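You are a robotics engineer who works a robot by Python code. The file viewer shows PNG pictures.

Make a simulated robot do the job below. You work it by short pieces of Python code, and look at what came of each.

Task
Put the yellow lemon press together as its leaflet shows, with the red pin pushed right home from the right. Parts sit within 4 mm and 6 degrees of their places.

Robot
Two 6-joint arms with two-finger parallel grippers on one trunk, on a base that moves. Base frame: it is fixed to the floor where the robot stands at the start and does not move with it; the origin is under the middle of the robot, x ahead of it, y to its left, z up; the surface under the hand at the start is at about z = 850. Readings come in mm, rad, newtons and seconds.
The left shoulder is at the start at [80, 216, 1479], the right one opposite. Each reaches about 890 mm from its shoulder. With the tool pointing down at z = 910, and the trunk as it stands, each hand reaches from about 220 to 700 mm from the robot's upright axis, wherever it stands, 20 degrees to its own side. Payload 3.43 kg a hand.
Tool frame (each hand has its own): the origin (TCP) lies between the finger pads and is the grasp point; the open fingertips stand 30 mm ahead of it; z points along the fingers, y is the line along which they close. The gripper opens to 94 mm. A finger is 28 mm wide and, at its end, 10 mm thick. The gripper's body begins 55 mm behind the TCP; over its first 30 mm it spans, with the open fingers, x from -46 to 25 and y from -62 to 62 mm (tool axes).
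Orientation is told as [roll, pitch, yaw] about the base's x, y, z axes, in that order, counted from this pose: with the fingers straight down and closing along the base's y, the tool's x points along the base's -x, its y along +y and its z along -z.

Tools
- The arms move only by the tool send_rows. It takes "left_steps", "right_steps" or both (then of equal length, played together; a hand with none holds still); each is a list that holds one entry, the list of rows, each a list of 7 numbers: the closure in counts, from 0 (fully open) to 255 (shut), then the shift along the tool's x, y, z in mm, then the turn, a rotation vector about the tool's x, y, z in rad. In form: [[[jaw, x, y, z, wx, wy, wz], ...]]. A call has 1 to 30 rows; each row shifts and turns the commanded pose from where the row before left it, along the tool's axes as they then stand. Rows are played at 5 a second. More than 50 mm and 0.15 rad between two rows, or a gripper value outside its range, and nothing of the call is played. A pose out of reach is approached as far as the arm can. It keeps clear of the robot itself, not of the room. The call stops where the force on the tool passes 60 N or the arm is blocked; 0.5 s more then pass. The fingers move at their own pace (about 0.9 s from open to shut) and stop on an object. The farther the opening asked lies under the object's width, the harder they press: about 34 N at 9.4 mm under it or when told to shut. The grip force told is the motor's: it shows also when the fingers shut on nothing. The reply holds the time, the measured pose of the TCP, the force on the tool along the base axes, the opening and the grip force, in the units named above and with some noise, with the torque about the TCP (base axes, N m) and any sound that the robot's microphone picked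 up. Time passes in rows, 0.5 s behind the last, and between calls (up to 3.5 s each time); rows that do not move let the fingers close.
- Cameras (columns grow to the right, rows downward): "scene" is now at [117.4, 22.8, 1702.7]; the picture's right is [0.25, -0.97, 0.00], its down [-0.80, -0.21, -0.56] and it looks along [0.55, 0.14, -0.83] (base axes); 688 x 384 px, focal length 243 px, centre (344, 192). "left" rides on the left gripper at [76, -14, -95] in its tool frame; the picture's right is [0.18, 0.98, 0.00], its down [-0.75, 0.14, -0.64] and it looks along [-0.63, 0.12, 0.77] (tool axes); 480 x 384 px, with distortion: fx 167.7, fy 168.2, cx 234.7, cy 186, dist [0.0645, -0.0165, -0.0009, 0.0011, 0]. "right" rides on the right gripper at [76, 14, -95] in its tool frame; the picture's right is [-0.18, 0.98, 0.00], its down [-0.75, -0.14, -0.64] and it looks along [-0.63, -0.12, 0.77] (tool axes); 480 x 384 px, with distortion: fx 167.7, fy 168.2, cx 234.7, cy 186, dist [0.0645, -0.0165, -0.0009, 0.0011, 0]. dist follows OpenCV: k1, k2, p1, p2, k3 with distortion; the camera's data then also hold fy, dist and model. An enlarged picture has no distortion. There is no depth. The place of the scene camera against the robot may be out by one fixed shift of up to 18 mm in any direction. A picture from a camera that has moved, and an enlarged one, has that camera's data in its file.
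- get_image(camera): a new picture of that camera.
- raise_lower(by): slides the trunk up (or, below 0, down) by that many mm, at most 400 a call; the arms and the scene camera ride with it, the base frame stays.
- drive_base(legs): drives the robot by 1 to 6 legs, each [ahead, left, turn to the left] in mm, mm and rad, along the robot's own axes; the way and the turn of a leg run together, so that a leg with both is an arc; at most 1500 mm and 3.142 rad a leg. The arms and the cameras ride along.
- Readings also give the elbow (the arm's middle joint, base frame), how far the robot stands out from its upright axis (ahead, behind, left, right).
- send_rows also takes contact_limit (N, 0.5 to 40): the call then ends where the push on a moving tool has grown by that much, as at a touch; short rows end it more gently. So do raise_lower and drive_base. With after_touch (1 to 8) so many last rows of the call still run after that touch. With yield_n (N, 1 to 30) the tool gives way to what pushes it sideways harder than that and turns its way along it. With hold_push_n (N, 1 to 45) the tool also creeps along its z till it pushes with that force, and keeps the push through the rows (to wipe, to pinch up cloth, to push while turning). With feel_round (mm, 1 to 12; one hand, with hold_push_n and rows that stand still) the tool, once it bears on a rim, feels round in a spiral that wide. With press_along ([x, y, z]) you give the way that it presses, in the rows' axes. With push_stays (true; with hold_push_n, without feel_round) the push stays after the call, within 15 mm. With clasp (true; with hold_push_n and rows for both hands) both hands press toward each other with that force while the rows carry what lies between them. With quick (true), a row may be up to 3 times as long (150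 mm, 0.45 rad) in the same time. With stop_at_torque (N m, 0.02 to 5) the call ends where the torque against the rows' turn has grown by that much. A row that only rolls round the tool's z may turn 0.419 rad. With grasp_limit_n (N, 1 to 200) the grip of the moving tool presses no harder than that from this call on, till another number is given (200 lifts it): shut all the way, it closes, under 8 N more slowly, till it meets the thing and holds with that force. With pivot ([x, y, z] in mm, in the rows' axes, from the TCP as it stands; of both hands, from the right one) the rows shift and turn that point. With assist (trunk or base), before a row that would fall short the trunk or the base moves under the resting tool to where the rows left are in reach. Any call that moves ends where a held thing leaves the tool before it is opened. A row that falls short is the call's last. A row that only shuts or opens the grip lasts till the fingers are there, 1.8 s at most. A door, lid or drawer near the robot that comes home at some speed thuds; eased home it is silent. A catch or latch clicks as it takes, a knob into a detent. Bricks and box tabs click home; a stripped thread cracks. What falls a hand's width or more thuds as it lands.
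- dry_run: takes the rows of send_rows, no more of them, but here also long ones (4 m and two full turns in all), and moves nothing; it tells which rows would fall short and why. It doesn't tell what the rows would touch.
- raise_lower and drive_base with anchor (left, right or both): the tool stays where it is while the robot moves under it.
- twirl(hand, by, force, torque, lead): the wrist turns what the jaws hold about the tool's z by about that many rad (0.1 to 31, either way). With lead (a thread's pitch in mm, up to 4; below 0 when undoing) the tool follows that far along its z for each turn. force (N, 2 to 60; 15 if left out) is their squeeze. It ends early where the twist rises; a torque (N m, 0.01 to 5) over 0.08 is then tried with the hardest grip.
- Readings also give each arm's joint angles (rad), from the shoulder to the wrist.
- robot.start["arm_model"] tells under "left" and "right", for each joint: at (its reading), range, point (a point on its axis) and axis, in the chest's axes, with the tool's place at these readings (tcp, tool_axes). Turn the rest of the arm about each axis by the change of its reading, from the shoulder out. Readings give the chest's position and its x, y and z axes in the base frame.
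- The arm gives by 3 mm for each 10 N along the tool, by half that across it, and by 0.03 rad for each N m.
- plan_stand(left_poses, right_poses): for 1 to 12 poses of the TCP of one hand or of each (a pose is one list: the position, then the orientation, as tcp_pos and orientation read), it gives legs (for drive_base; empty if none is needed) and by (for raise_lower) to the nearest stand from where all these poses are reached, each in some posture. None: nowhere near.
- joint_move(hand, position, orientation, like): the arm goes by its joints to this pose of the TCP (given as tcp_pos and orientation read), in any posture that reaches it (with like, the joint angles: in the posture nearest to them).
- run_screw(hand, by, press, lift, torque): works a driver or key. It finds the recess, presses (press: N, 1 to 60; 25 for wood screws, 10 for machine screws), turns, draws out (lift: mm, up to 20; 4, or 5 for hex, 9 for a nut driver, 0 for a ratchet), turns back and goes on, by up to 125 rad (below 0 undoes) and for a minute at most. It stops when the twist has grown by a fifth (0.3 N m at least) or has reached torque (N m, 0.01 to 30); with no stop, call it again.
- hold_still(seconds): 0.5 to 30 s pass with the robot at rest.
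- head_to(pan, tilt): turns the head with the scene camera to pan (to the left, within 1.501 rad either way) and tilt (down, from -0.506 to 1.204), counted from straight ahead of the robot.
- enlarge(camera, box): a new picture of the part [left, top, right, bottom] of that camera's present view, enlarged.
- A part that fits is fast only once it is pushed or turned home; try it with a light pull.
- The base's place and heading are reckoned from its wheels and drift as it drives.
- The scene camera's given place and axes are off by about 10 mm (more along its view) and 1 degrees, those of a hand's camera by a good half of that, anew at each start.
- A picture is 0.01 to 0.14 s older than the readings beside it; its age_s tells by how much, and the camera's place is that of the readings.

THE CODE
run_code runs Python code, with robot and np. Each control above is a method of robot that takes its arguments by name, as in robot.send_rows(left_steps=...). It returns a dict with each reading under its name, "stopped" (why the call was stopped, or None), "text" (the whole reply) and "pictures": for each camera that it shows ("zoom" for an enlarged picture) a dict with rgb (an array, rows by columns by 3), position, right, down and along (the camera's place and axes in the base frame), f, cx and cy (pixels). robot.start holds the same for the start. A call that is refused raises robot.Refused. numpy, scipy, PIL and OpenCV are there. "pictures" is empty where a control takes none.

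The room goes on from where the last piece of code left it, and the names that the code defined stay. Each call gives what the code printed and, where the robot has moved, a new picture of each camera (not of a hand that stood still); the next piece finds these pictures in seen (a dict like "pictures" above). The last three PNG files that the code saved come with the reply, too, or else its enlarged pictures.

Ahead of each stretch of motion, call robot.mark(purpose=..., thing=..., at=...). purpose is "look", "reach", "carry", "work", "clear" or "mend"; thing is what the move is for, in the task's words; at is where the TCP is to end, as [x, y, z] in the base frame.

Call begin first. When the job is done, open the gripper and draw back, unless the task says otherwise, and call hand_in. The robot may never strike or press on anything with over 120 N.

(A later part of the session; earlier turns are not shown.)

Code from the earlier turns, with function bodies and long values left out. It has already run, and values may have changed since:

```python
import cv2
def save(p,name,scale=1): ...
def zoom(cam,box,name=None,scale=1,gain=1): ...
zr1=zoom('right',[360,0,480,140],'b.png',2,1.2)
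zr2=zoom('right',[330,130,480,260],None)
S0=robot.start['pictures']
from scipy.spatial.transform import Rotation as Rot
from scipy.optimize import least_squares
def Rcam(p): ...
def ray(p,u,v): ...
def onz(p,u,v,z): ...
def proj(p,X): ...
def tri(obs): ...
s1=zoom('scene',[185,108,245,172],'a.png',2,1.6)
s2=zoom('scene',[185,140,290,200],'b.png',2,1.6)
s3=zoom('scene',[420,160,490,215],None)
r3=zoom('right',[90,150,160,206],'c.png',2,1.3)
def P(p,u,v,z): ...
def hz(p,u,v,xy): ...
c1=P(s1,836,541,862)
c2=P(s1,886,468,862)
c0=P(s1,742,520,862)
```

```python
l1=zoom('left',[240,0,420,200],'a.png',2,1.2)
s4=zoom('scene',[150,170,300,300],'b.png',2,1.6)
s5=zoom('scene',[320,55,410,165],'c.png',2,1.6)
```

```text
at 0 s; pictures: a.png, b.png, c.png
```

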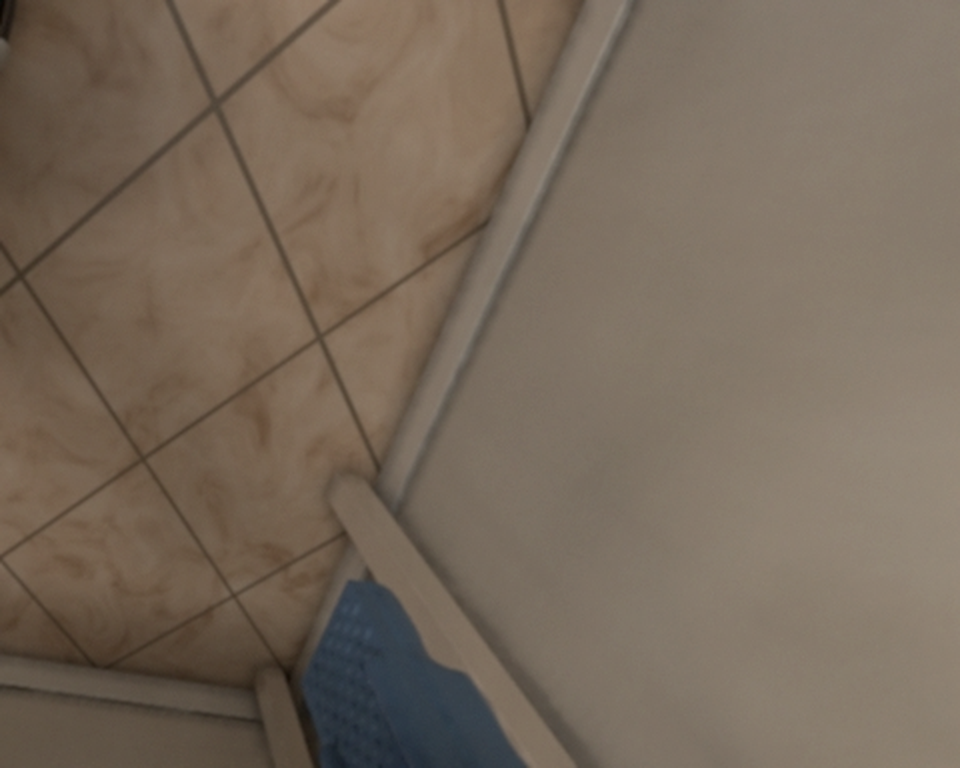

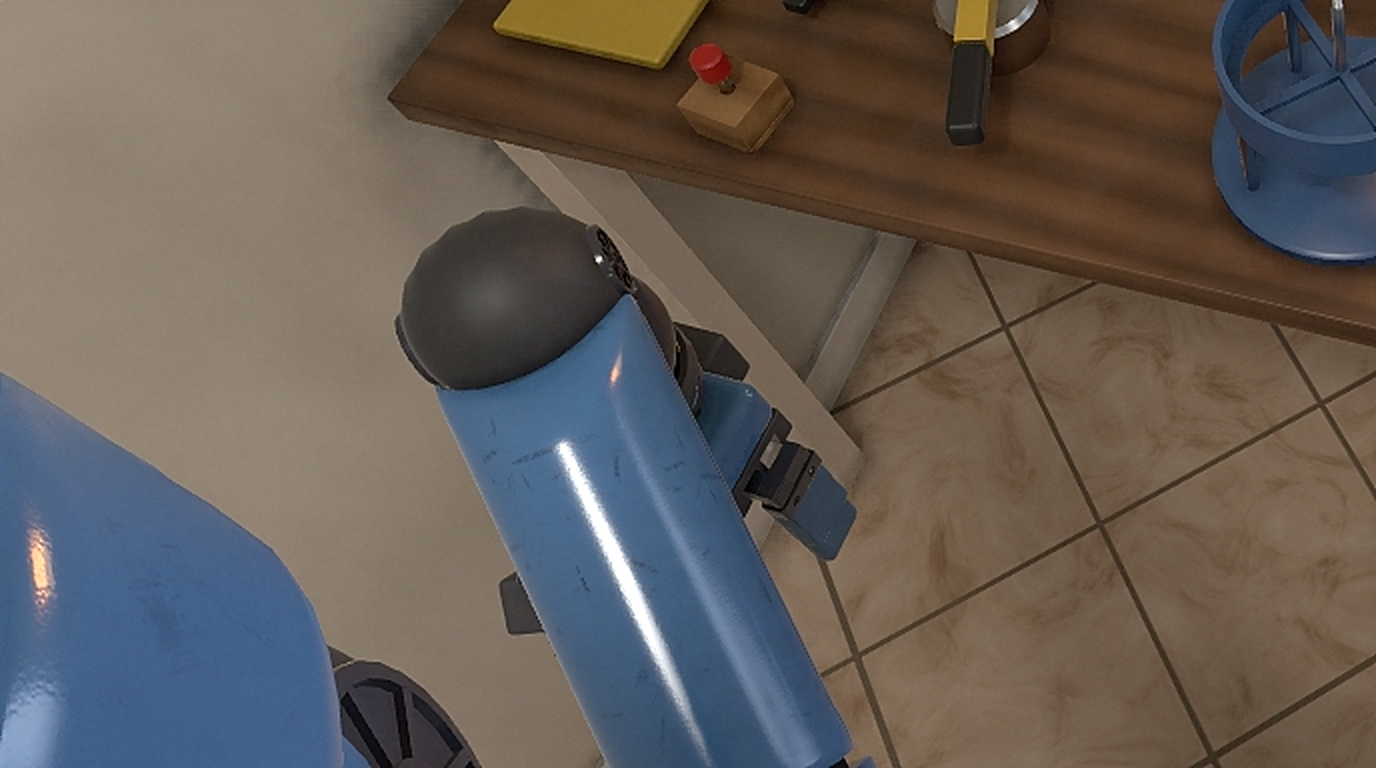

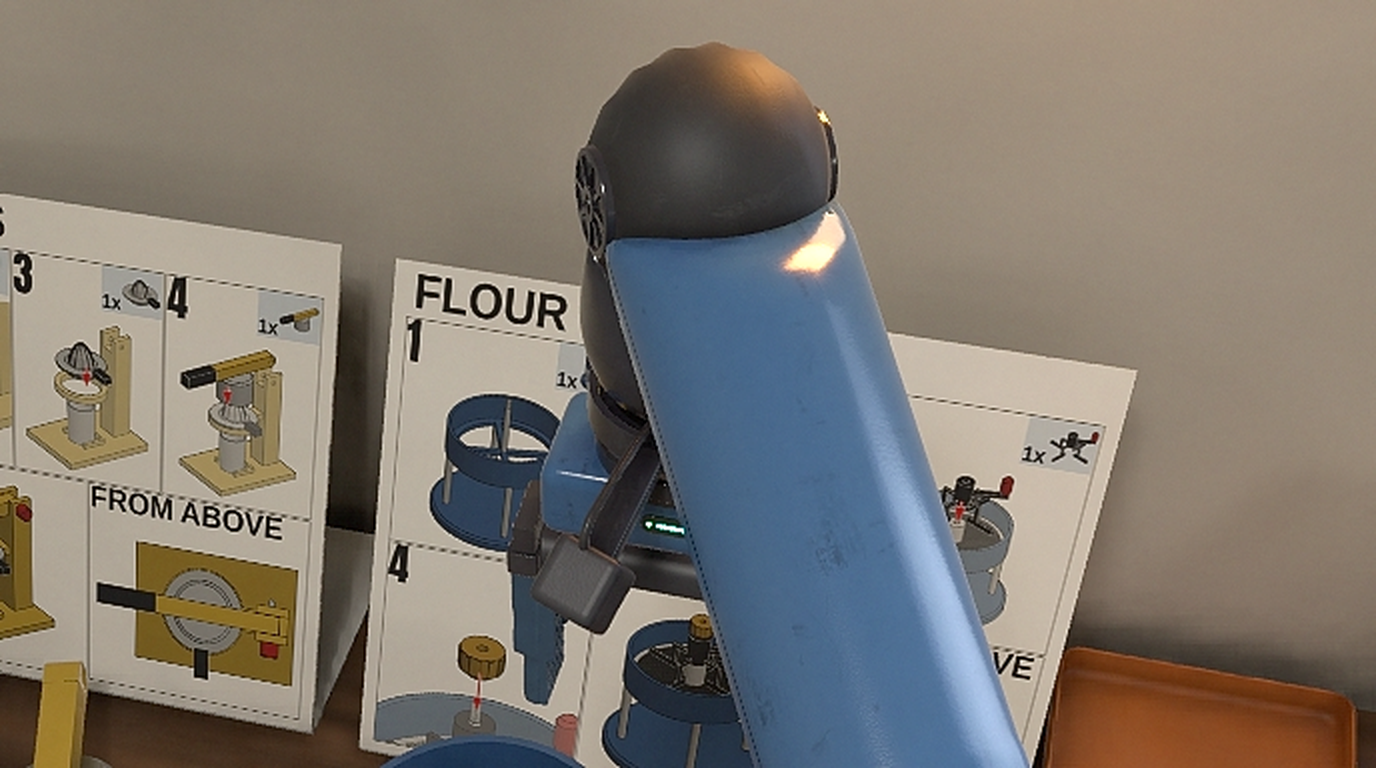

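```python
print('wall foot',[P(l1,*uv,0) for uv in [(581,0),(529,126),(488,221),(379,469)]])
print('wall foot scene',[P(s4,*uv,0) for uv in [(834,411),(915,245)]])
print('back wall foot',[P(l1,*uv,0) for uv in [(0,654),(250,688)]])
print('leg',P(l1,340,480,0), onz(S0['left'],66,85,0), onz(S0['left'],90,150,0))
print('table corner',P(s4,388,98,850), onz(S0['left'],403,240,850))
print('base front', onz(S0['left'],180,27,100), onz(S0['scene'],330,325,250))
AM=robot.start['arm_model']
R0=np.diag([-1.,1,-1])
def ori2R(o): return Rot.from_euler('xyz',o).as_matrix()@R0
def R2ori(R): return Rot.from_matrix(R@R0.T).as_euler('xyz')
def fk(hand,q,pts=False):
    m=AM[hand]; R=np.eye(3); t=np.zeros(3); out=[]
    for i in range(7):
        a=np.array(m['axis'][i]); p=np.array(m['point'][i])
        out.append(R@p+t)
        if np.linalg.norm(a)<.5: continue
        Ri=Rot.from_rotvec(a/np.linalg.norm(a)*(q[i]-m['at'][i])).as_matrix()
        t=R@(p-Ri@p)+t; R=R@Ri
    T=R@np.array(m['tcp'])+t; RR=R@np.array(m['tool_axes']).T
    return (T,RR,out) if pts else (T,RR)
IDX=[0,1,3,4,5,6]
def ik(hand,pos,R,chest,head,q0):
    Rc=Rot.from_euler('z',head).as_matrix(); p=Rc.T@(np.array(pos)-chest); Rl=Rc.T@R
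    rg=np.array(AM[hand]['range'])[IDX]
    def f(x):
        q=np.zeros(7);q[IDX]=x;T,RR=fk(hand,q)
        return np.r_[T-p,200*Rot.from_matrix(RR@Rl.T).as_rotvec()]
    s=least_squares(f,np.clip(np.array(q0)[IDX],rg[:,0]+1e-3,rg[:,1]-1e-3),bounds=(rg[:,0],rg[:,1]),max_nfev=60)
    q=np.zeros(7);q[IDX]=s.x
    return q,np.linalg.norm(s.fun)
print(fk('right',np.zeros(7),True))
print(fk('left',np.zeros(7),True))
```

```text
wall foot [array([-11.677, 910.805,   0.   ]), array([ 96.473, 914.359,   0.   ]), array([192.309, 915.178,   0.   ]), array([524.639, 914.874,   0.   ])]
wall foot scene [array([647.718, 887.931,   0.   ]), array([895.552, 892.593,  -0.   ])]
back wall foot [array([1002.913,  338.888,    0.   ]), array([994.813, 848.488,   0.   ])]
leg [553.278 859.781   0.   ] [ 570.18  -451.484    0.   ] [ 969.932 -467.837    0.   ]
table corner [524.235 883.562 850.   ] [501.313 890.663 850.   ]
base front [211.574 185.332 100.   ] [236.944 129.718 250.   ]
(array([  79.908, -215.689, -884.861]), array([[-1.,  0.,  0.],
       [ 0.,  1.,  0.],
       [-0.,  0., -1.]]), [array([  79.7, -215.8,  102.1]), array([  79.698, -215.788,    0.2  ]), array([  79.734, -215.751, -108.557]), array([ 116.821, -215.729, -362.272]), array([  79.903, -215.772, -463.871]), array([  79.942, -215.681, -679.861]), array([  79.928, -215.672, -749.861])])
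(array([  79.807,  215.587, -884.754]), array([[-1., -0.,  0.],
       [-0.,  1., -0.],
       [-0., -0., -1.]]), [array([ 79.7, 215.5, 102.1]), array([ 79.699, 215.518,   0.3  ]), array([  79.627,  215.499, -108.462]), array([ 116.718,  215.567, -362.186]), array([  79.726,  215.521, -463.856]), array([  79.813,  215.56 , -679.754]), array([  79.8  ,  215.548, -749.754])])
at 0 s; pictures: none, as the robot has not moved
```

```python
def mosaic(cam,box,k=3):
    W,H=(688,384) if cam=='scene' else (480,384)
    tw,th=W/k,H/k
    nx=max(1,int(np.ceil((box[2]-box[0]-tw)/(tw*0.88)))+1); ny=max(1,int(np.ceil((box[3]-box[1]-th)/(th*0.88)))+1)
    xs=np.linspace(box[0],max(box[0],box[2]-tw),nx); ys=np.linspace(box[1],max(box[1],box[3]-th),ny)
    T=[zoom(cam,[int(x),int(y),int(min(W,x+tw)),int(min(H,y+th))]) for y in ys for x in xs]
    f=float(np.median([t['f'] for t in T]))
    x0=min(-t['cx']/t['f'] for t in T);x1=max((W-t['cx'])/t['f'] for t in T)
    y0=min(-t['cy']/t['f'] for t in T);y1=max((H-t['cy'])/t['f'] for t in T)
    cx,cy=-x0*f,-y0*f; w,h=int((x1-x0)*f),int((y1-y0)*f)
    acc=np.zeros((h,w,3),np.float32);ws=np.zeros((h,w),np.float32)
    wt=np.minimum.outer(np.minimum(np.arange(H),np.arange(H)[::-1]),np.minimum(np.arange(W),np.arange(W)[::-1])).astype(np.float32)
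    for t in T:
        assert np.allclose(t['along'],T[0]['along'],atol=5e-3)
        s=f/t['f']; M=np.array([[s,0,cx-s*t['cx']+0.5*s-0.5],[0,s,cy-s*t['cy']+0.5*s-0.5]])
        a=cv2.warpAffine(t['rgb'].astype(np.float32),M,(w,h),flags=cv2.INTER_CUBIC,borderMode=cv2.BORDER_REPLICATE); b=cv2.warpAffine(wt,M,(w,h))
        acc+=a*b[...,None];ws+=b
    p={k_:T[0][k_] for k_ in('position','right','down','along')}
    p.update(f=f,cx=cx,cy=cy,cam=cam,rgb=np.clip(acc/np.maximum(ws,1e-3)[...,None],0,255).astype(np.uint8))
    return p
def bright(a,g=1.5): return (255*(np.clip(a/255.*g,0,1))**0.85).astype(np.uint8)
import time; t=time.time()
MR0=mosaic('right',[0,0,480,300],3); MS0=mosaic('scene',[170,60,640,270],4)
print(time.time()-t,MR0['rgb'].shape,MS0['rgb'].shape)
save(MR0,'a.png'); save(bright(MS0['rgb']),'b.png')
def onx(p,u,v,x):
    o,d=ray(p,u,v); return o+d*(x-o[0])/d[0]
print('bracket',onx(s1,696/2,329/2,749),onx(s1,708/2,350/2,749),onx(s1,627/2,318/2,749))
```

```text
13.05128812789917 (893, 1418, 3) (840, 1880, 3)
bracket [749.    760.536 969.923] [749.    760.591 959.791] [749.    789.199 968.602]
at 0 s; pictures: a.png, b.png
```

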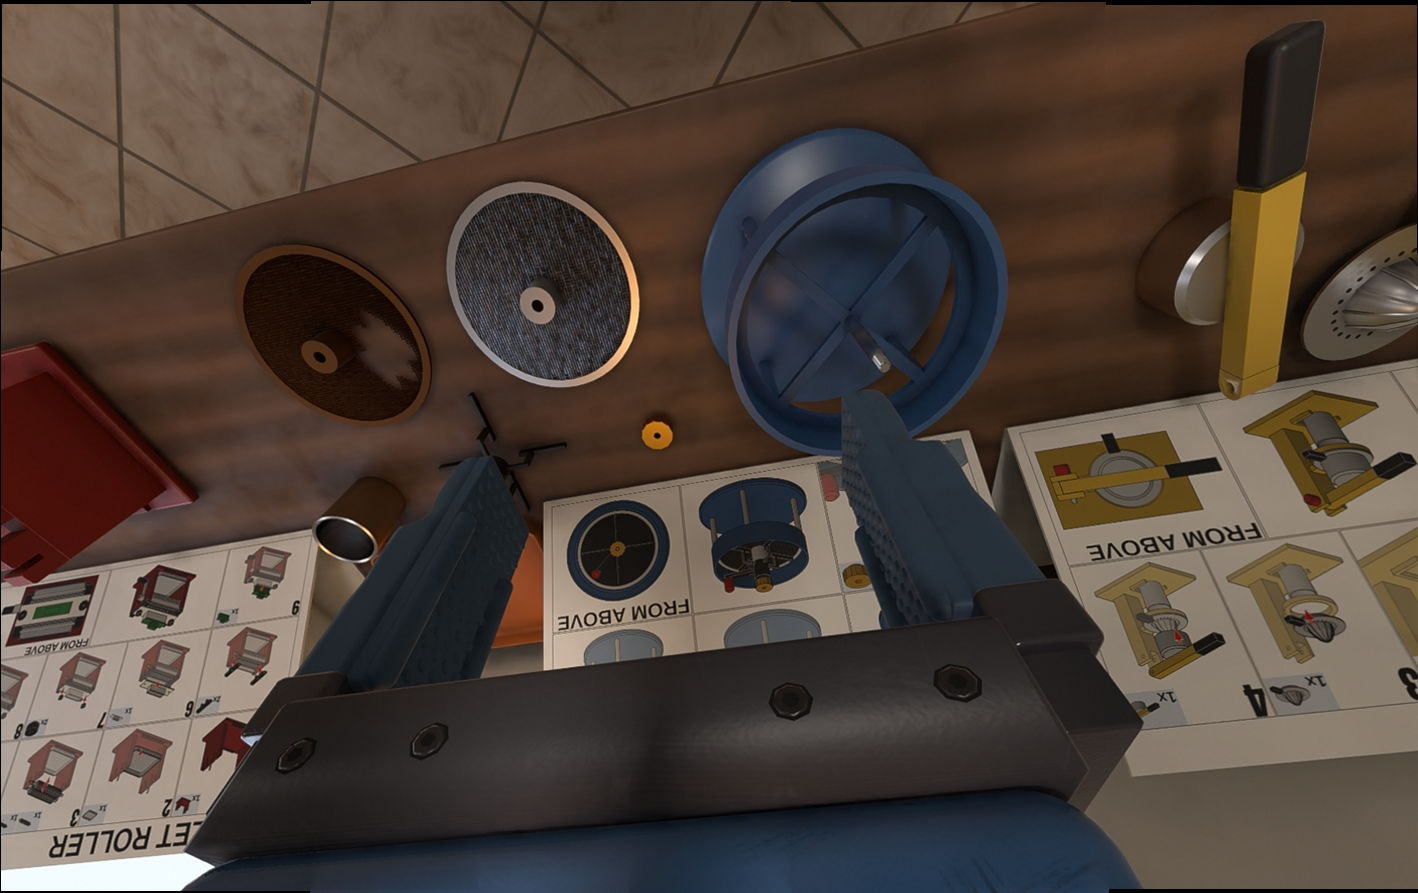

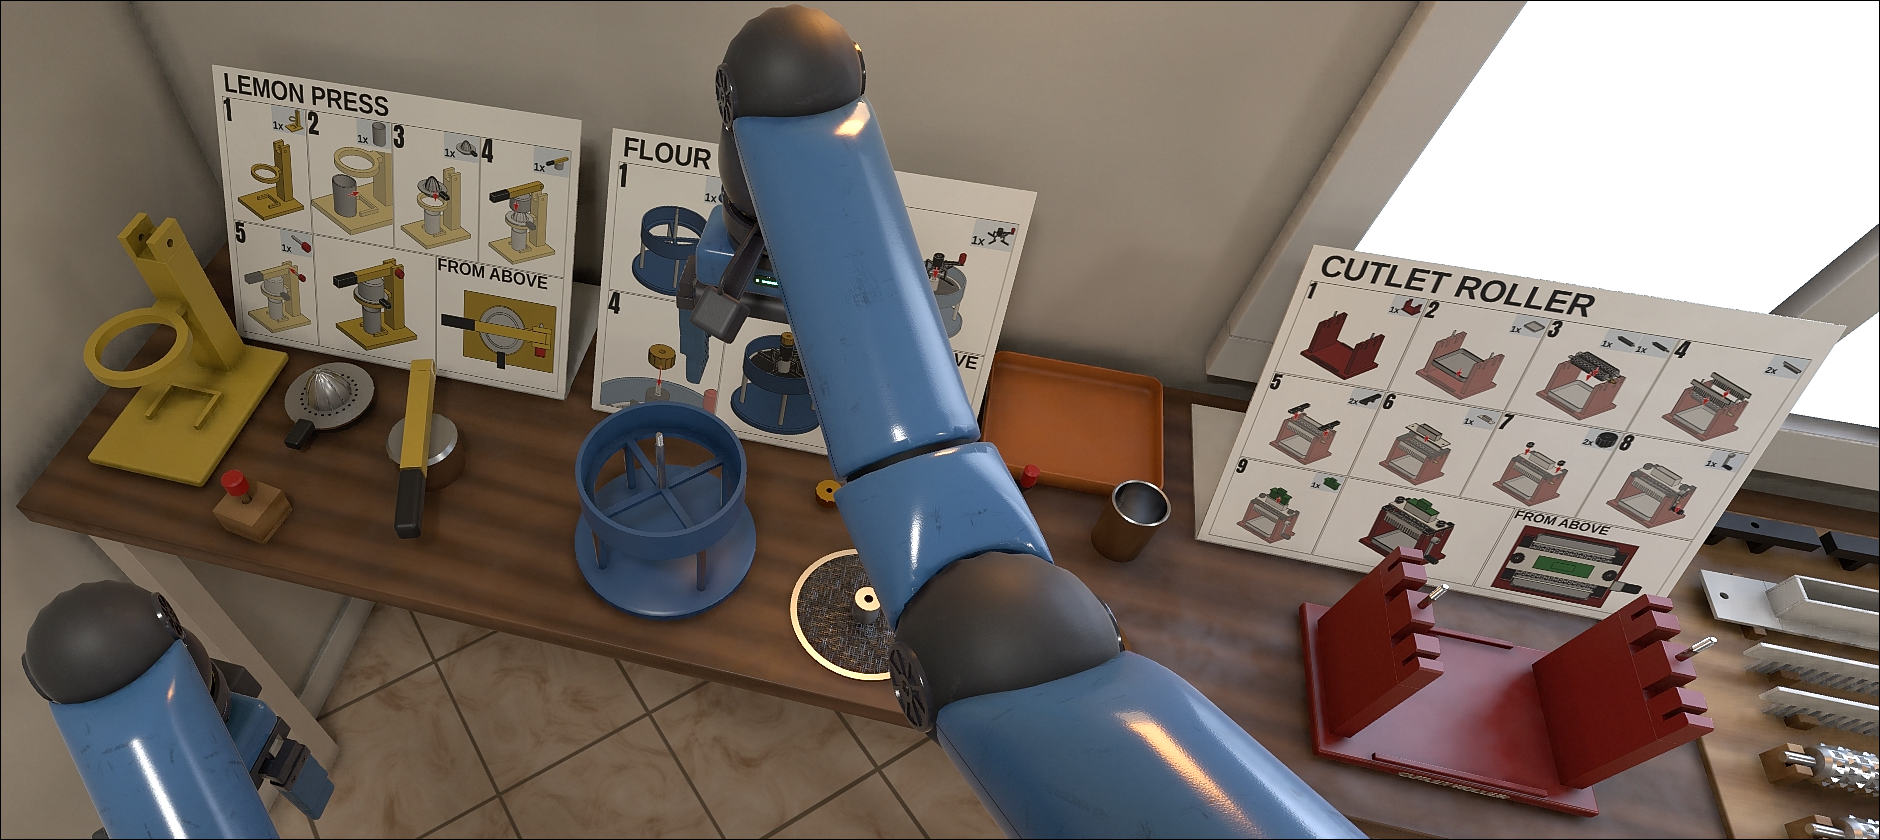

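```python
def rect(p,o,ex,ey,w,h,res=1.):
    uu,vv=np.meshgrid((np.arange(int(w/res))+.5)*res,(np.arange(int(h/res))+.5)*res)
    X=np.array(o,float)+uu[...,None]*np.array(ex,float)+vv[...,None]*np.array(ey,float)
    uv=proj(p,X.reshape(-1,3)).reshape(uu.shape+(2,)).astype(np.float32)-0.5
    return cv2.remap(p['rgb'],uv[...,0],uv[...,1],cv2.INTER_CUBIC)
a=rect(MS0,[900,600,850],[0,-1,0],[-1,0,0],1200,420); b=rect(MR0,[900,600,850],[0,-1,0],[-1,0,0],1200,420)
im=np.vstack([bright(a),bright(b,1.2)]).copy()
for x in range(0,1200,100): cv2.line(im,(x,0),(x,840),(0,255,0),1); cv2.putText(im,str(600-x),(x+2,415),0,.4,(255,255,0))
for y in range(0,420,100):
    for o in(0,420): cv2.line(im,(0,y+o),(1200,y+o),(0,255,0),1); cv2.putText(im,str(900-y),(2,y+o+12),0,.4,(255,255,0))
save(im,'a.png')
for n,a,b in [('hub',(868,598),(537.5,305.5)),('nut',(828.5,490.5),(657,435.5)),('post',(659.5,436),(882,364)),('lf',(566,399),(1007,429)),('cl',(1196,538),(311,531)),('red',(1300,604),(198,500))]:
    print(n,tri([(MS0,*a),(MR0,*b)]))
```

```text
hub (array([622.61 , -15.387, 871.462]), [6.542370627825136, 6.5423706278251235])
nut (array([755.949,  45.748, 852.819]), [6.968559406134427, 6.968559406134348])
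post (array([ 634.359,  193.513, 1051.146]), [4.722364879019861, 4.722364879019757])
lf (array([760.615, 333.076, 921.321]), [0.8715973742149631, 0.87159737421488])
cl (array([ 795.151, -342.949,  852.385]), [2.059100022980386, 2.059100022980517])
red (array([ 744.165, -446.16 ,  841.902]), [3.7691313177103654, 3.7691313177105132])
at 0 s; pictures: a.png
```

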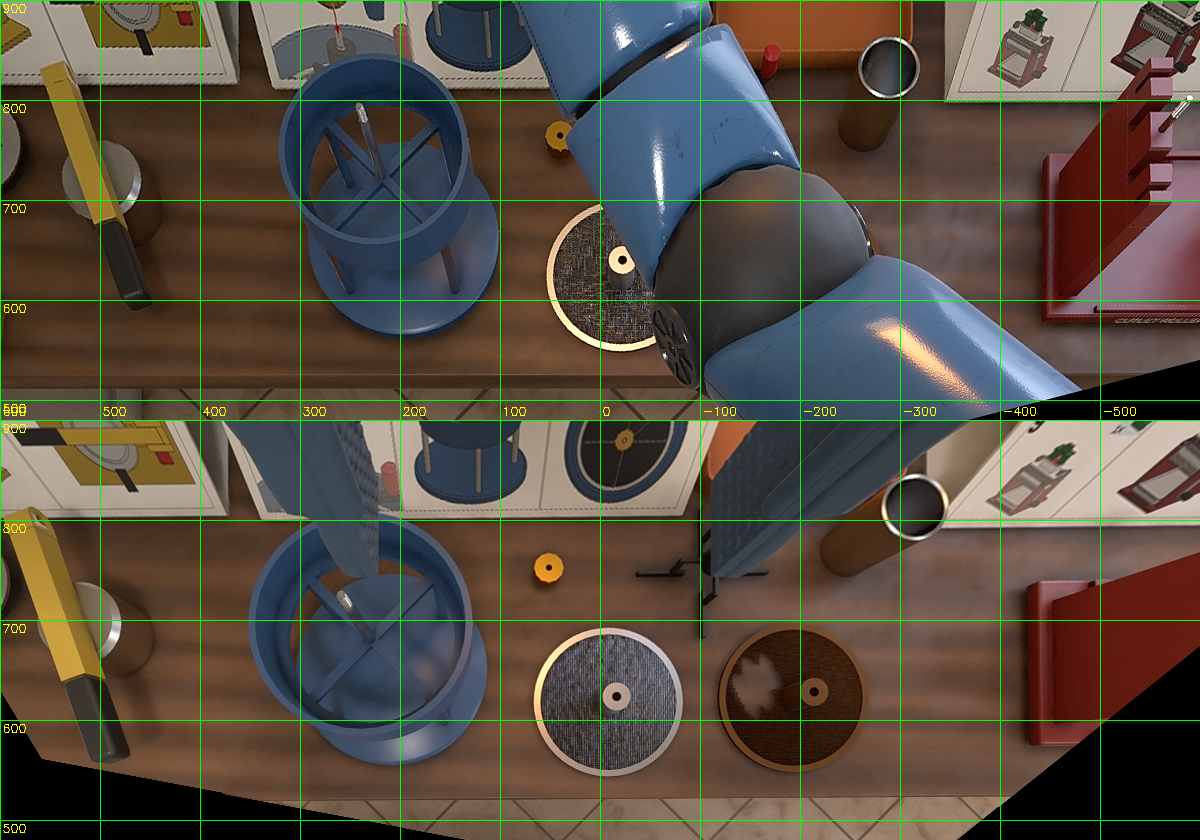

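```python
def toolR(tilt,yaw,camtop=True):
    t,y=np.radians(tilt),np.radians(yaw)
    z=np.array([np.cos(t)*np.cos(y),np.cos(t)*np.sin(y),-np.sin(t)])
    x=np.array([np.sin(t)*np.cos(y),np.sin(t)*np.sin(y),np.cos(t)])*(1 if camtop else -1)
    return np.c_[x,np.cross(z,x),z]
def allik(hand,pos,R,chest,head=0):
    out=[]
    for q4 in(-2,0,2):
        for q5 in(-1,1):
            for q6 in(-2,0,2):
                q,e=ik(hand,pos,R,np.array(chest,float),head,[0,.5,0,1.2,q4,q5,q6])
                if e<.5 and not any(np.abs(q-o).max()<.05 for o in out): out.append(q)
    return out
def show(name,hand,pos,R,chest,head=0):
    s=allik(hand,pos,R,chest,head); print(name,chest)
    for q in s:
        pts=fk(hand,q,True)[2]; Rc=Rot.from_euler('z',head).as_matrix()
        print('   ',q,'elbow',(Rc@pts[3]+chest).round(),'wrist',(Rc@pts[5]+chest).round())
print('ring',[P(s1,*uv,969) for uv in [(398,490),(712,425),(590,345),(500,562)]])
for zc in (1330,):
    for yaw in(-15,0,15):
        show('pick%d'%yaw,'right',[763,-254,893],toolR(22,yaw),[0,0,zc])
        show('pre%d'%yaw,'right',[680,-254,930],toolR(22,yaw),[0,0,zc])
    ch=[160,520,zc]
    show('ins','right',[676,770,905],toolR(22,10),ch)
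    show('preins','right',[570,760,920],toolR(22,10),ch)
    show('strpick','right',[665,600,895],toolR(90,0,False),ch)
    show('strplace','right',[686,710,1040],toolR(90,90,False),ch)
    show('levpick','right',[660,460,950],toolR(75,18,False),ch)
    show('levplace','right',[680,770,1100],toolR(75,0,False),ch)
    show('pinpick','right',[575,622,940],toolR(90,0,False),ch)
    show('pinins','right',[769,720,1038],Rot.from_euler('x',90,degrees=True).as_matrix()@R0,ch)
    show('pinins top','right',[769,720,1038],toolR(0,90),ch)
```

```text
ring [array([652.326, 818.198, 969.   ]), array([707.739, 729.84 , 969.   ]), array([732.835, 793.953, 969.   ]), array([631.394, 764.668, 969.   ])]
pick-15 [0, 0, 1330]
    [-0.022  0.425  0.     1.118 -0.637 -0.451 -2.445] elbow [ 263. -212. 1015.] wrist [ 579. -205.  970.]
    [-0.022  0.425  0.     1.118  2.503  0.451  0.697] elbow [ 263. -212. 1015.] wrist [ 579. -205.  970.]
pre-15 [0, 0, 1330]
    [-0.026  0.171  0.     1.601 -0.45  -0.65  -2.664] elbow [ 178. -213.  979.] wrist [ 496. -205. 1007.]
    [-0.027  0.171  0.     1.601  2.691  0.65   0.478] elbow [ 178. -213.  979.] wrist [ 496. -205. 1007.]
pick0 [0, 0, 1330]
    [ 0.077  0.408  0.     1.146  0.198 -0.375  2.928] elbow [ 257. -230. 1012.] wrist [ 573. -254.  970.]
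pre0 [0, 0, 1330]
    [ 0.093  0.158  0.     1.619  0.154 -0.597  2.979] elbow [ 173. -224.  978.] wrist [ 490. -254. 1007.]
pick15 [0, 0, 1330]
    [ 0.173  0.452  0.     1.076 -2.285  0.543 -0.952] elbow [ 268. -249. 1020.] wrist [ 579. -303.  970.]
    [ 0.173  0.452  0.     1.076  0.858 -0.543  2.189] elbow [ 268. -249. 1020.] wrist [ 579. -303.  970.]
pre15 [0, 0, 1330]
    [ 0.207  0.196  0.     1.568 -2.47   0.738 -0.719] elbow [ 184. -238.  982.] wrist [ 496. -303. 1007.]
    [ 0.207  0.196  0.     1.568  0.672 -0.738  2.422] elbow [ 184. -238.  982.] wrist [ 496. -303. 1007.]
ins [160, 520, 1330]
    [-1.049  0.419  0.     1.166 -1.076 -0.94  -1.891] elbow [ 330.  461. 1014.] wrist [489. 737. 982.]
    [-1.049  0.419  0.     1.166  2.065  0.94   1.252] elbow [ 330.  461. 1014.] wrist [489. 737. 982.]
preins [160, 520, 1330]
    [-1.245  0.253  0.     1.459 -1.081 -1.173 -1.913] elbow [280. 424. 989.] wrist [383. 727. 997.]
    [-1.245  0.253  0.     1.459  2.061  1.172  1.229] elbow [280. 424. 989.] wrist [383. 727. 997.]
strpick [160, 520, 1330]
    [-0.608  0.5    0.     1.408  0.    -1.908  0.608] elbow [ 409.  422. 1030.] wrist [ 665.  600. 1100.]
strplace [160, 520, 1330]
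levpick [160, 520, 1330]
    [-0.36   0.233  0.     1.985 -0.013 -1.956  0.04 ] elbow [352. 346. 986.] wrist [ 610.  444. 1148.]
levplace [160, 520, 1330]
    [-0.877  0.968  0.     1.181 -0.218 -1.971  0.774] elbow [ 444.  550. 1155.] wrist [ 627.  770. 1298.]
pinpick [160, 520, 1330]
pinins [160, 520, 1330]
    [-0.379  0.659  0.     0.938  1.56  -1.192  0.029] elbow [ 473.  397. 1066.] wrist [ 769.  515. 1038.]
pinins top [160, 520, 1330]
    [-0.379  0.659  0.     0.939 -1.582  1.192 -1.542] elbow [ 473.  397. 1066.] wrist [ 769.  515. 1038.]
    [-0.379  0.659  0.     0.938  1.56  -1.192  1.599] elbow [ 473.  397. 1066.] wrist [ 769.  515. 1038.]
at 0 s; pictures: none, as the robot has not moved
```

```python
from scipy.interpolate import CubicSpline,PchipInterpolator
from scipy.spatial.transform import Slerp
def ony(p,u,v,y):
    o,d=ray(p,u,v); return o+d*(y-o[1])/d[1]
print('back box',[ony(s4,u/2,v/2,411) for u,v in[(724,337),(750,367)]])
ST=dict(robot.start); LOG=[]
def upd(r):
    for k,v in r.items():
        if k not in('pictures',): ST[k]=v
    LOG.append({k:v for k,v in r.items() if k!='pictures'}); return r
def cur(h='right'): return np.array(ST[h+'_tcp_pos'],float),ori2R(ST[h+'_orientation'])
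def chest(): return np.array(ST['chest position'],float),np.array(ST['chest axes'],float).T
def rows_from(start,poses,jaws):
    p,R=start; out=[]
    if np.isscalar(jaws): jaws=[jaws]*len(poses)
    for (p2,R2),j in zip(poses,jaws):
        out.append([float(j)]+[float(x) for x in R.T@(p2-p)]+[float(x) for x in Rot.from_matrix(R.T@R2).as_rotvec()]); p,R=p2,R2
    return out
def ease(n,a=0.2):
    t=(np.arange(n)+.5)/n; v=np.minimum(1,np.minimum(t,1-t)/a); s=np.cumsum(v); return s/s[-1]
def jpath(h,pos,R,qg,n,a=0.2,lift=0):
    c,Rc=chest(); hd=np.arctan2(Rc[1,0],Rc[0,0]); q0=np.array(ST[h+'_joint angles']); q1,e=ik(h,pos,R,c,hd,qg); print('goal',q1,round(e,2))
    out=[]
    for s in ease(n,a):
        T,RR=fk(h,q0+(q1-q0)*s); out.append((Rc@T+c+[0,0,lift*np.sin(np.pi*s)],Rc@RR))
    out[-1]=(np.array(pos,float),R); return out
def mx(rows):
    a=np.array(rows); return np.linalg.norm(a[:,1:4],axis=1).max().round(1),np.linalg.norm(a[:,4:],axis=1).max().round(3)
def brief(r,h='right'):
    print('stopped:',r['stopped'],'| pos',r[h+'_tcp_pos'],'ori',r[h+'_orientation'],'F',r[h+'_contact_force'],'T',r[h+'_ft_torque'],'open',r[h+'_opening'],r[h+'_finger_force'],'q',r[h+'_joint angles'],'chest',r['chest position'],'base',r['robot x, y, heading'])
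    for l in r['text'].split('\n'):
        if not any(l.startswith(k) for k in('left_','right_','clock','trunk','robot x','stands','chest','head')): print('  >',l)
Rcup=toolR(24,-8)
pr=jpath('right',[680,-241,1060],Rcup,[0,.2,0,1.5,-.2,-.6,-2.8],30,0.15)
pl=jpath('left',[175,232,1479-805],R0,[0.1,-.3,0,1,0,-.7,-.1],30)
for p,R in pr[::3]: print(p.round(),R[:,2].round(2),R[:,0].round(2))
for p,R in pl[::5]: print(p.round())
rr=rows_from(cur('right'),pr,0); rl=rows_from(cur('left'),pl,0); print(mx(rr),mx(rl))
print(robot.dry_run(right_steps=[rr],left_steps=[rl])['text'])
```

```text
back box [array([ 334.635,  411.   , 1074.315]), array([ 334.669,  411.   , 1040.364])]
goal [-0.002  0.163  0.     1.572 -0.231 -0.6   -2.892] 0.0
goal [ 0.172 -0.385  0.     1.17  -0.    -0.786 -0.171] 0.0
[ 608.  113. 1198.] [ 0.  0. -1.] [-1.   -0.01 -0.  ]
[ 627.   95. 1177.] [ 0.08  0.03 -1.  ] [-0.98 -0.19 -0.08]
[ 658.   58. 1143.] [ 0.21  0.05 -0.98] [-0.84 -0.5  -0.21]
[ 683.   17. 1115.] [ 0.34  0.06 -0.94] [-0.6  -0.75 -0.27]
[ 701.  -27. 1092.] [ 0.47  0.06 -0.88] [-0.3  -0.93 -0.22]
[ 712.  -73. 1075.] [ 0.58  0.03 -0.81] [ 0.   -1.   -0.04]
[ 715. -119. 1064.] [ 0.69 -0.   -0.73] [ 0.25 -0.94  0.24]
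[ 710. -164. 1058.] [ 0.78 -0.04 -0.63] [ 0.39 -0.74  0.54]
[ 698. -206. 1057.] [ 0.85 -0.09 -0.52] [ 0.44 -0.43  0.79]
[ 683. -236. 1059.] [ 0.9  -0.12 -0.42] [ 0.41 -0.12  0.9 ]
[281. 432. 999.]
[297. 414. 954.]
[307. 372. 877.]
[293. 324. 803.]
[253. 276. 737.]
[195. 240. 686.]
(np.float64(20.0), np.float64(0.14)) (np.float64(18.4), np.float64(0.003))
every row is in reach
at 0 s; pictures: scene
```

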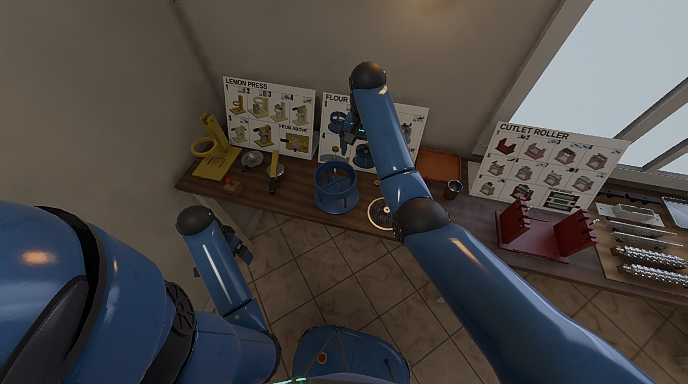

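```python
MR0['st']=dict(ST); MS0['st']=dict(ST)
Rcup=toolR(24,-12)
pr=jpath('right',[679,-234,1060],Rcup,[0,.2,0,1.5,-.2,-.6,-2.8],30,0.15)
rr=rows_from(cur('right'),pr,0)
robot.mark(purpose='reach',thing='cup of the lemon press',at=[762,-252,893])
r=upd(robot.send_rows(right_steps=[rr],left_steps=[rl])); brief(r); brief(r,'left'); print(r['stands out'])
def mos(cam,box,k):
    m=mosaic(cam,box,k); m['st']={a:b for a,b in ST.items() if a not in('pictures','arm_model')}; return m
MR1=mos('right',[0,0,480,240],3); save(MR1,'a.png')
```

```text
goal [-0.05   0.168  0.     1.565 -0.406 -0.635 -2.701] 0.0
stopped: None | pos [678.4, -232.9, 1060.8] ori [-0.011, 1.153, 2.92] F [0.0, 0.0, -0.2] T [-0.02, 0.01, 0.0] open 94.1 0.1 q [-0.051, 0.168, 0.0, 1.569, -0.407, -0.634, -2.697] chest [-0.3, -0.3, 1479.2] base [-1.2, 0.9, -0.002]
  > left joints allow a turn about the tool's z of: [2.793, -3.142]
  > right joints allow a turn about the tool's z of: [5.585, -0.175]
stopped: None | pos [175.5, 231.8, 673.8] ori [0.001, 0.001, 0.001] F [-0.8, -0.5, 0.3] T [0.01, 0.01, 0.01] open 94.3 0.1 q [0.171, -0.384, 0.0, 1.171, 0.0, -0.787, -0.173] chest [-0.3, -0.3, 1479.2] base [-1.2, 0.9, -0.002]
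  > left joints allow a turn about the tool's z of: [2.793, -3.142]
  > right joints allow a turn about the tool's z of: [5.585, -0.175]
[723.0, 332.0, 305.0, 304.0]
at 6 s; pictures: scene, right, left, a.png
```

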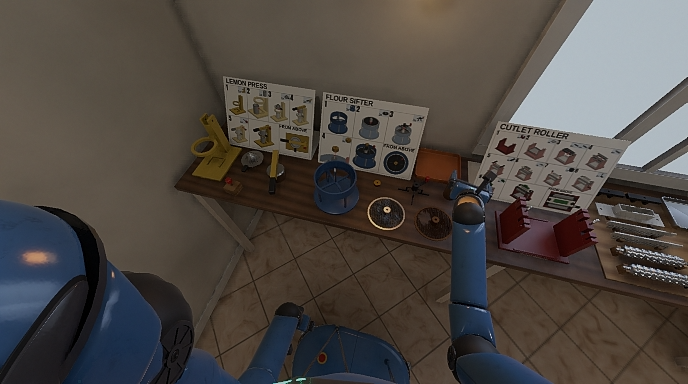

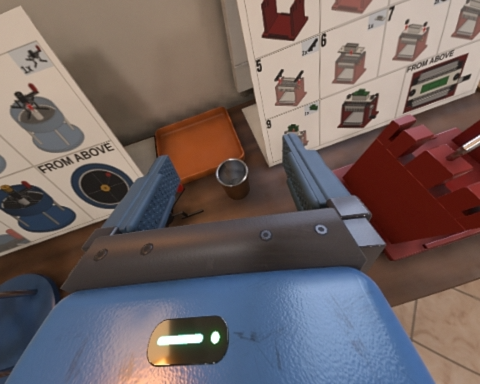

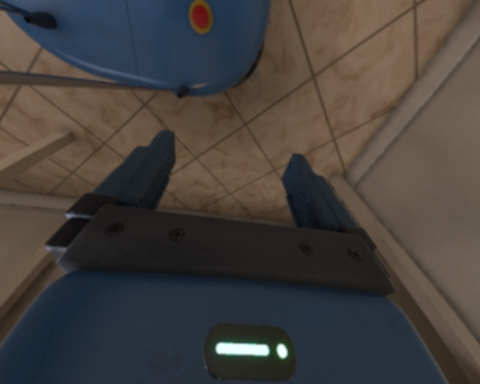

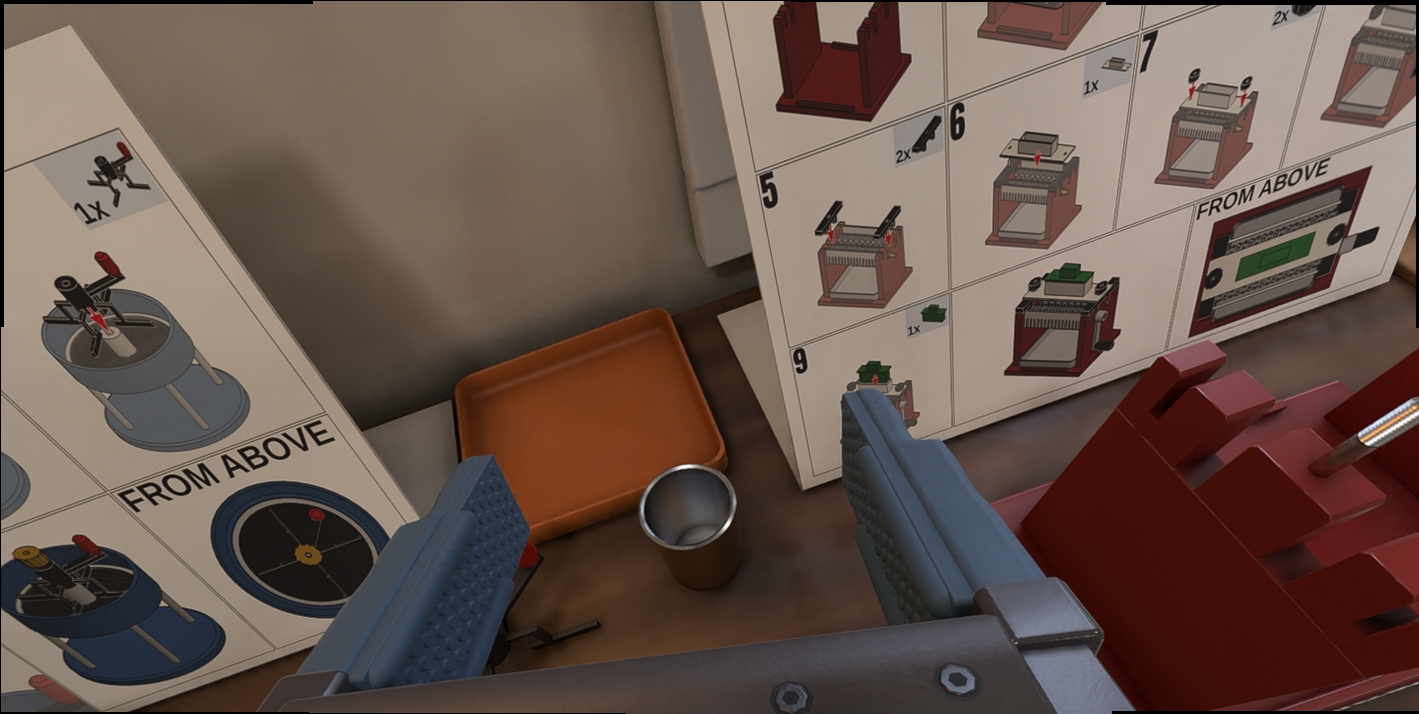

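```python
print('estop',tri([(seen['scene'],322.5,358.5),(seen['left'],201,17)]))
print('cup rim',tri([(MR0,345,540),(MR1,688.5,507)]),tri([(MS0,1141,502),(MR1,688.5,507)]))
print('cl',tri([(MR0,311,531),(MR1,803,490)]))
MS1=mos('scene',[170,60,640,270],4); save(bright(MS1['rgb']),'a.png')
```

```text
estop (array([ 80.751, 129.8  , 182.16 ]), [5.810694552731048, 5.810694552731069])
cup rim (array([ 763.09 , -231.825,  935.015]), [3.9148637773990584, 3.914863777398712]) (array([ 725.393, -236.082,  989.355]), [7.682958772200429, 7.682958772200444])
cl (array([ 774.168, -300.632,  892.201]), [4.220699501180948, 4.220699501181019])
at 6 s; pictures: a.png
```

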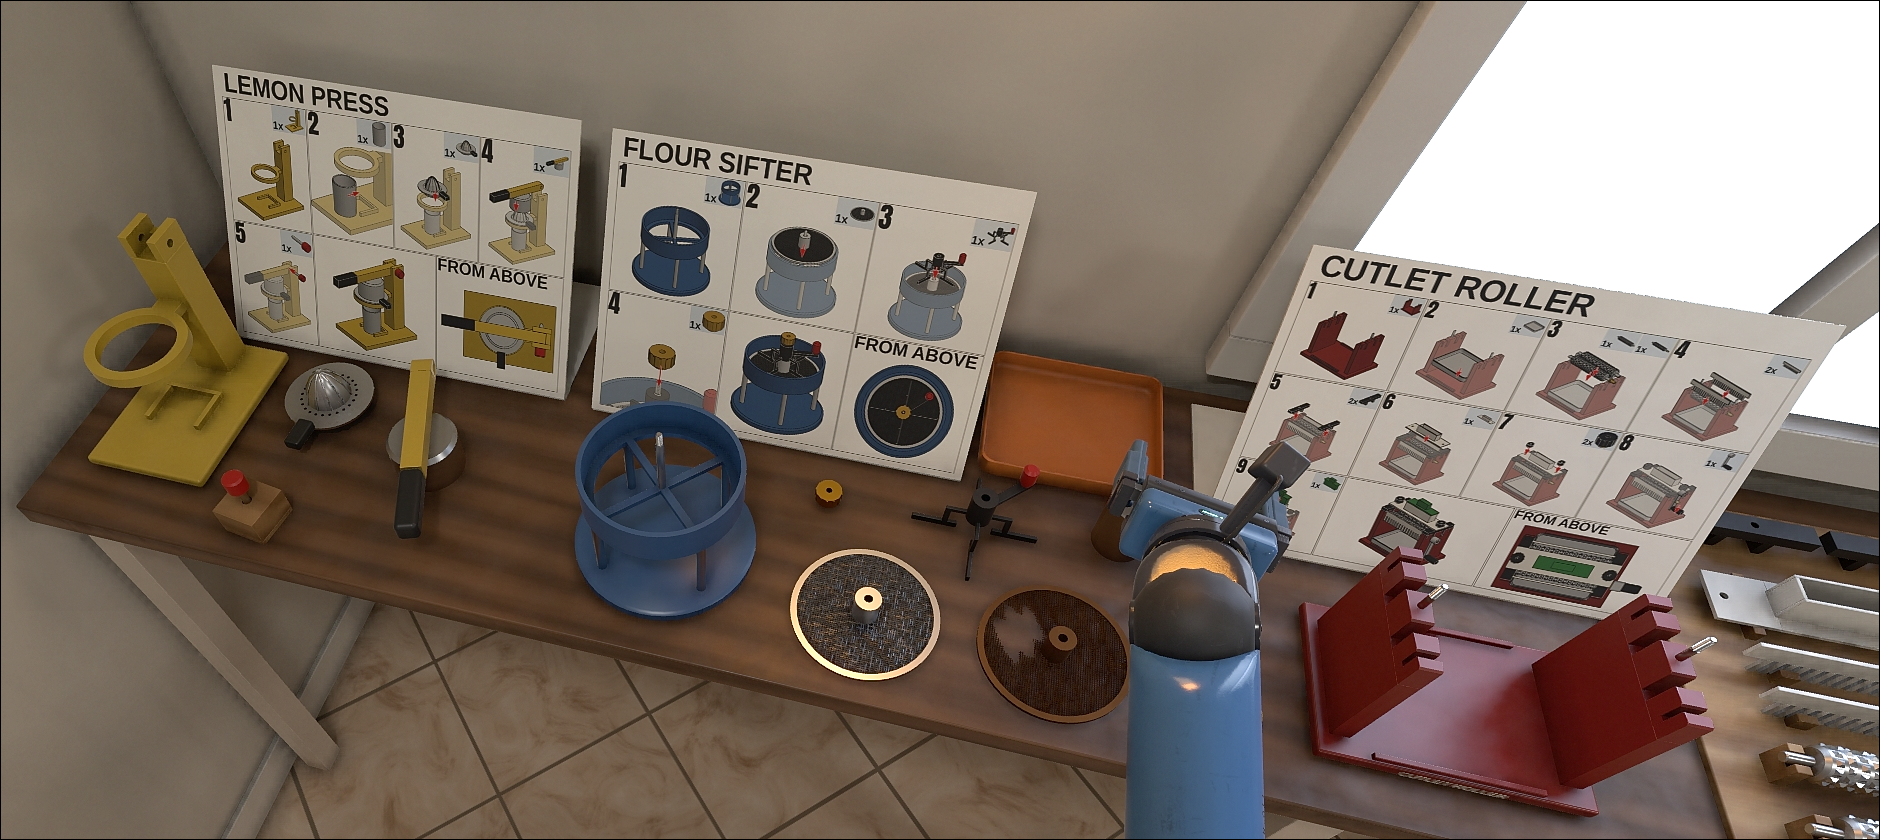

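```python
r=upd(robot.raise_lower(by=-120)); brief(r); print(r['stands out'])
MR2=mos('right',[0,0,480,240],3); save(MR2,'a.png')
MS2=mos('scene',[150,30,660,250],4); save(bright(MS2['rgb']),'b.png')
```

```text
stopped: None | pos [678.7, -234.7, 940.5] ori [-0.014, 1.156, 2.919] F [-0.9, 0.2, -0.2] T [0.02, -0.04, -0.02] open 94.1 0.0 q [-0.051, 0.168, 0.0, 1.569, -0.407, -0.634, -2.695] chest [-0.5, 0.5, 1358.0] base [-1.2, 0.9, -0.002]
[723.0, 332.0, 304.0, 305.0]
at 8 s; pictures: scene, right, left, a.png
```

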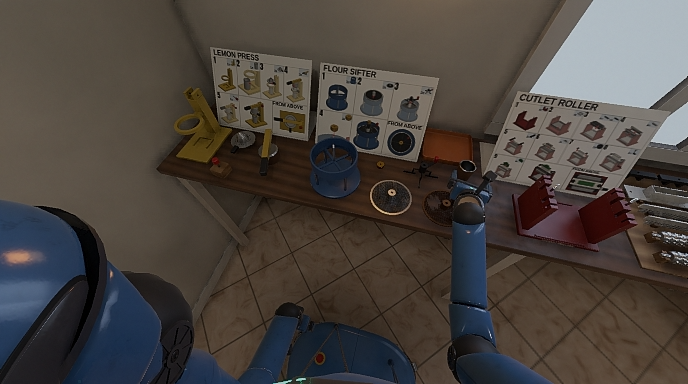

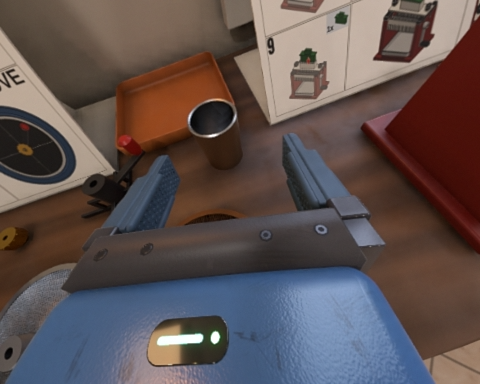

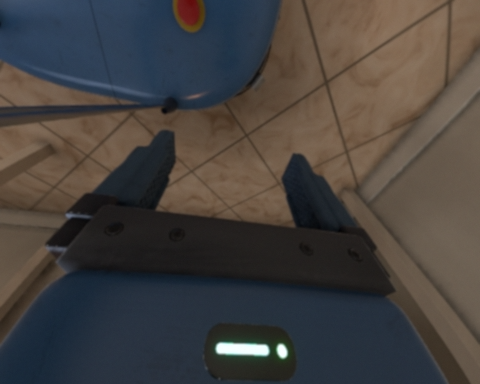

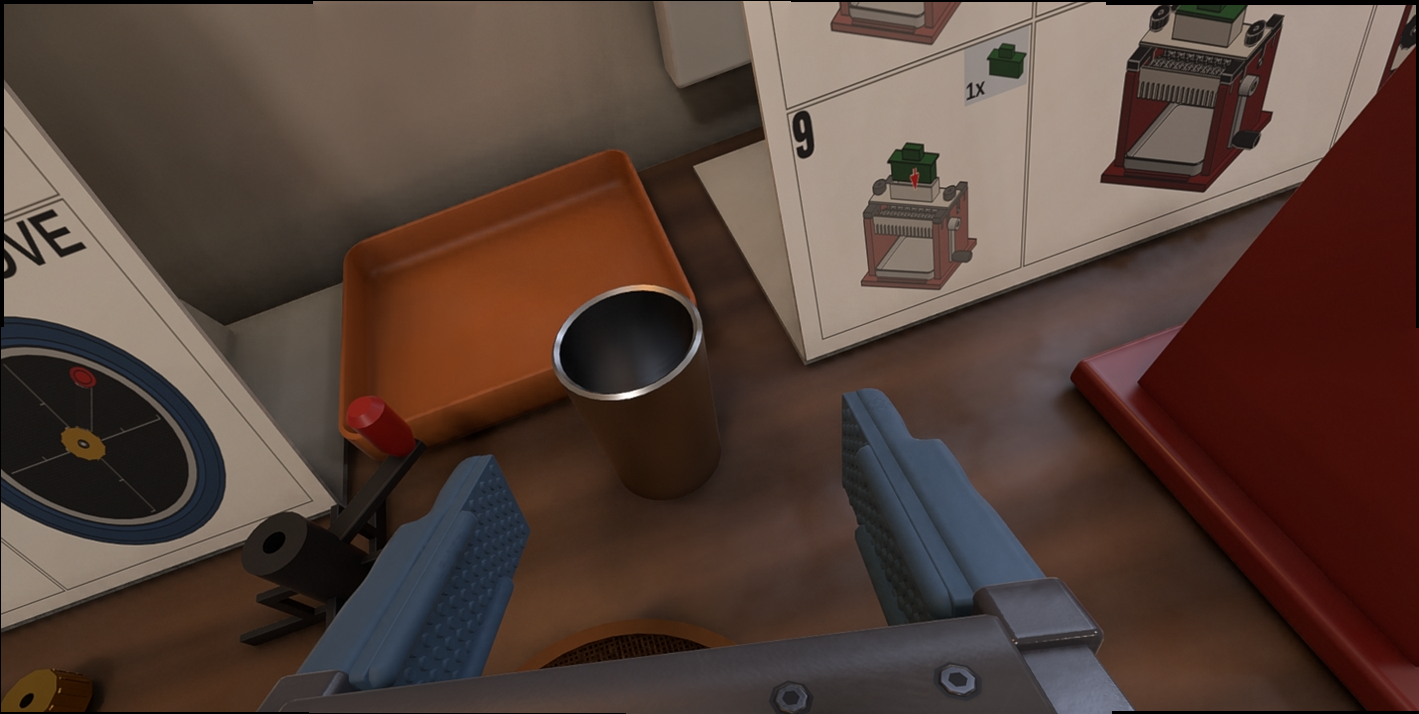

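```python
for p_,c_ in[(s1,'scene'),(s2,'scene'),(s3,'scene'),(s4,'scene'),(zr1,'right'),(r3,'right')]: p_['cam']=c_
CAL={'right':np.zeros(6),'scene':np.zeros(6),'left':np.zeros(6)}
def corr(p,e=None,n=None):
    if e is None: e=CAL[p['cam']]
    R=Rcam(p); q=dict(p); pos=np.array(p['position'])+R@e[:3]; R2=R@Rot.from_rotvec(e[3:]).as_matrix()
    if n is not None: pos=pos+n[:3]; R2=Rot.from_rotvec(n[3:]).as_matrix()@R2
    q.update(position=pos,right=R2[:,0],down=R2[:,1],along=R2[:,2]); return q
for m in(MR0,MR1,MR2):
    p=np.array(m['st']['right_tcp_pos']);R=ori2R(m['st']['right_orientation'])
    print(R.T@(m['position']-p),(R.T@Rcam(m)).T.ravel(),m['f'],m['cx'],m['cy'])
    T,RR=fk('right',m['st']['right_joint angles']); print('  fk',T+m['st']['chest position']-p,Rot.from_matrix(RR@R.T).as_rotvec())
for m in(MS0,MS1,MS2): print(m['position']-m['st']['chest position'],m['right'],m['along'])
```

```text
[ 75.6  15.  -93.8] [-0.184  0.983  0.    -0.753 -0.14  -0.643 -0.632 -0.118  0.766] 518.45 695.8091998453808 550.0896678254153
  fk [-0.899  0.098  0.462] [-0.     0.001 -0.   ]
[ 77.147  14.861 -95.768] [-0.184  0.983  0.002 -0.754 -0.14  -0.642 -0.631 -0.12   0.767] 517.3 696.3731232983274 548.8694862881422
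  fk [ 0.564 -0.699  0.994] [-0.001 -0.003  0.002]
[ 76.298  13.105 -96.649] [-0.184  0.983 -0.001 -0.753 -0.142 -0.642 -0.632 -0.117  0.766] 517.3 696.3731232983274 548.8694862881422
  fk [0.064 1.901 0.094] [-0.     0.    -0.001]
[117.5  22.9 223.5] [ 0.25  -0.968  0.   ] [ 0.545  0.141 -0.826]
[117.5  22.9 223.5] [ 0.25  -0.968  0.   ] [ 0.545  0.141 -0.826]
[117.4  22.  224.9] [ 0.25  -0.968  0.   ] [ 0.545  0.141 -0.826]
at 8 s; pictures: none, as the robot has not moved
```

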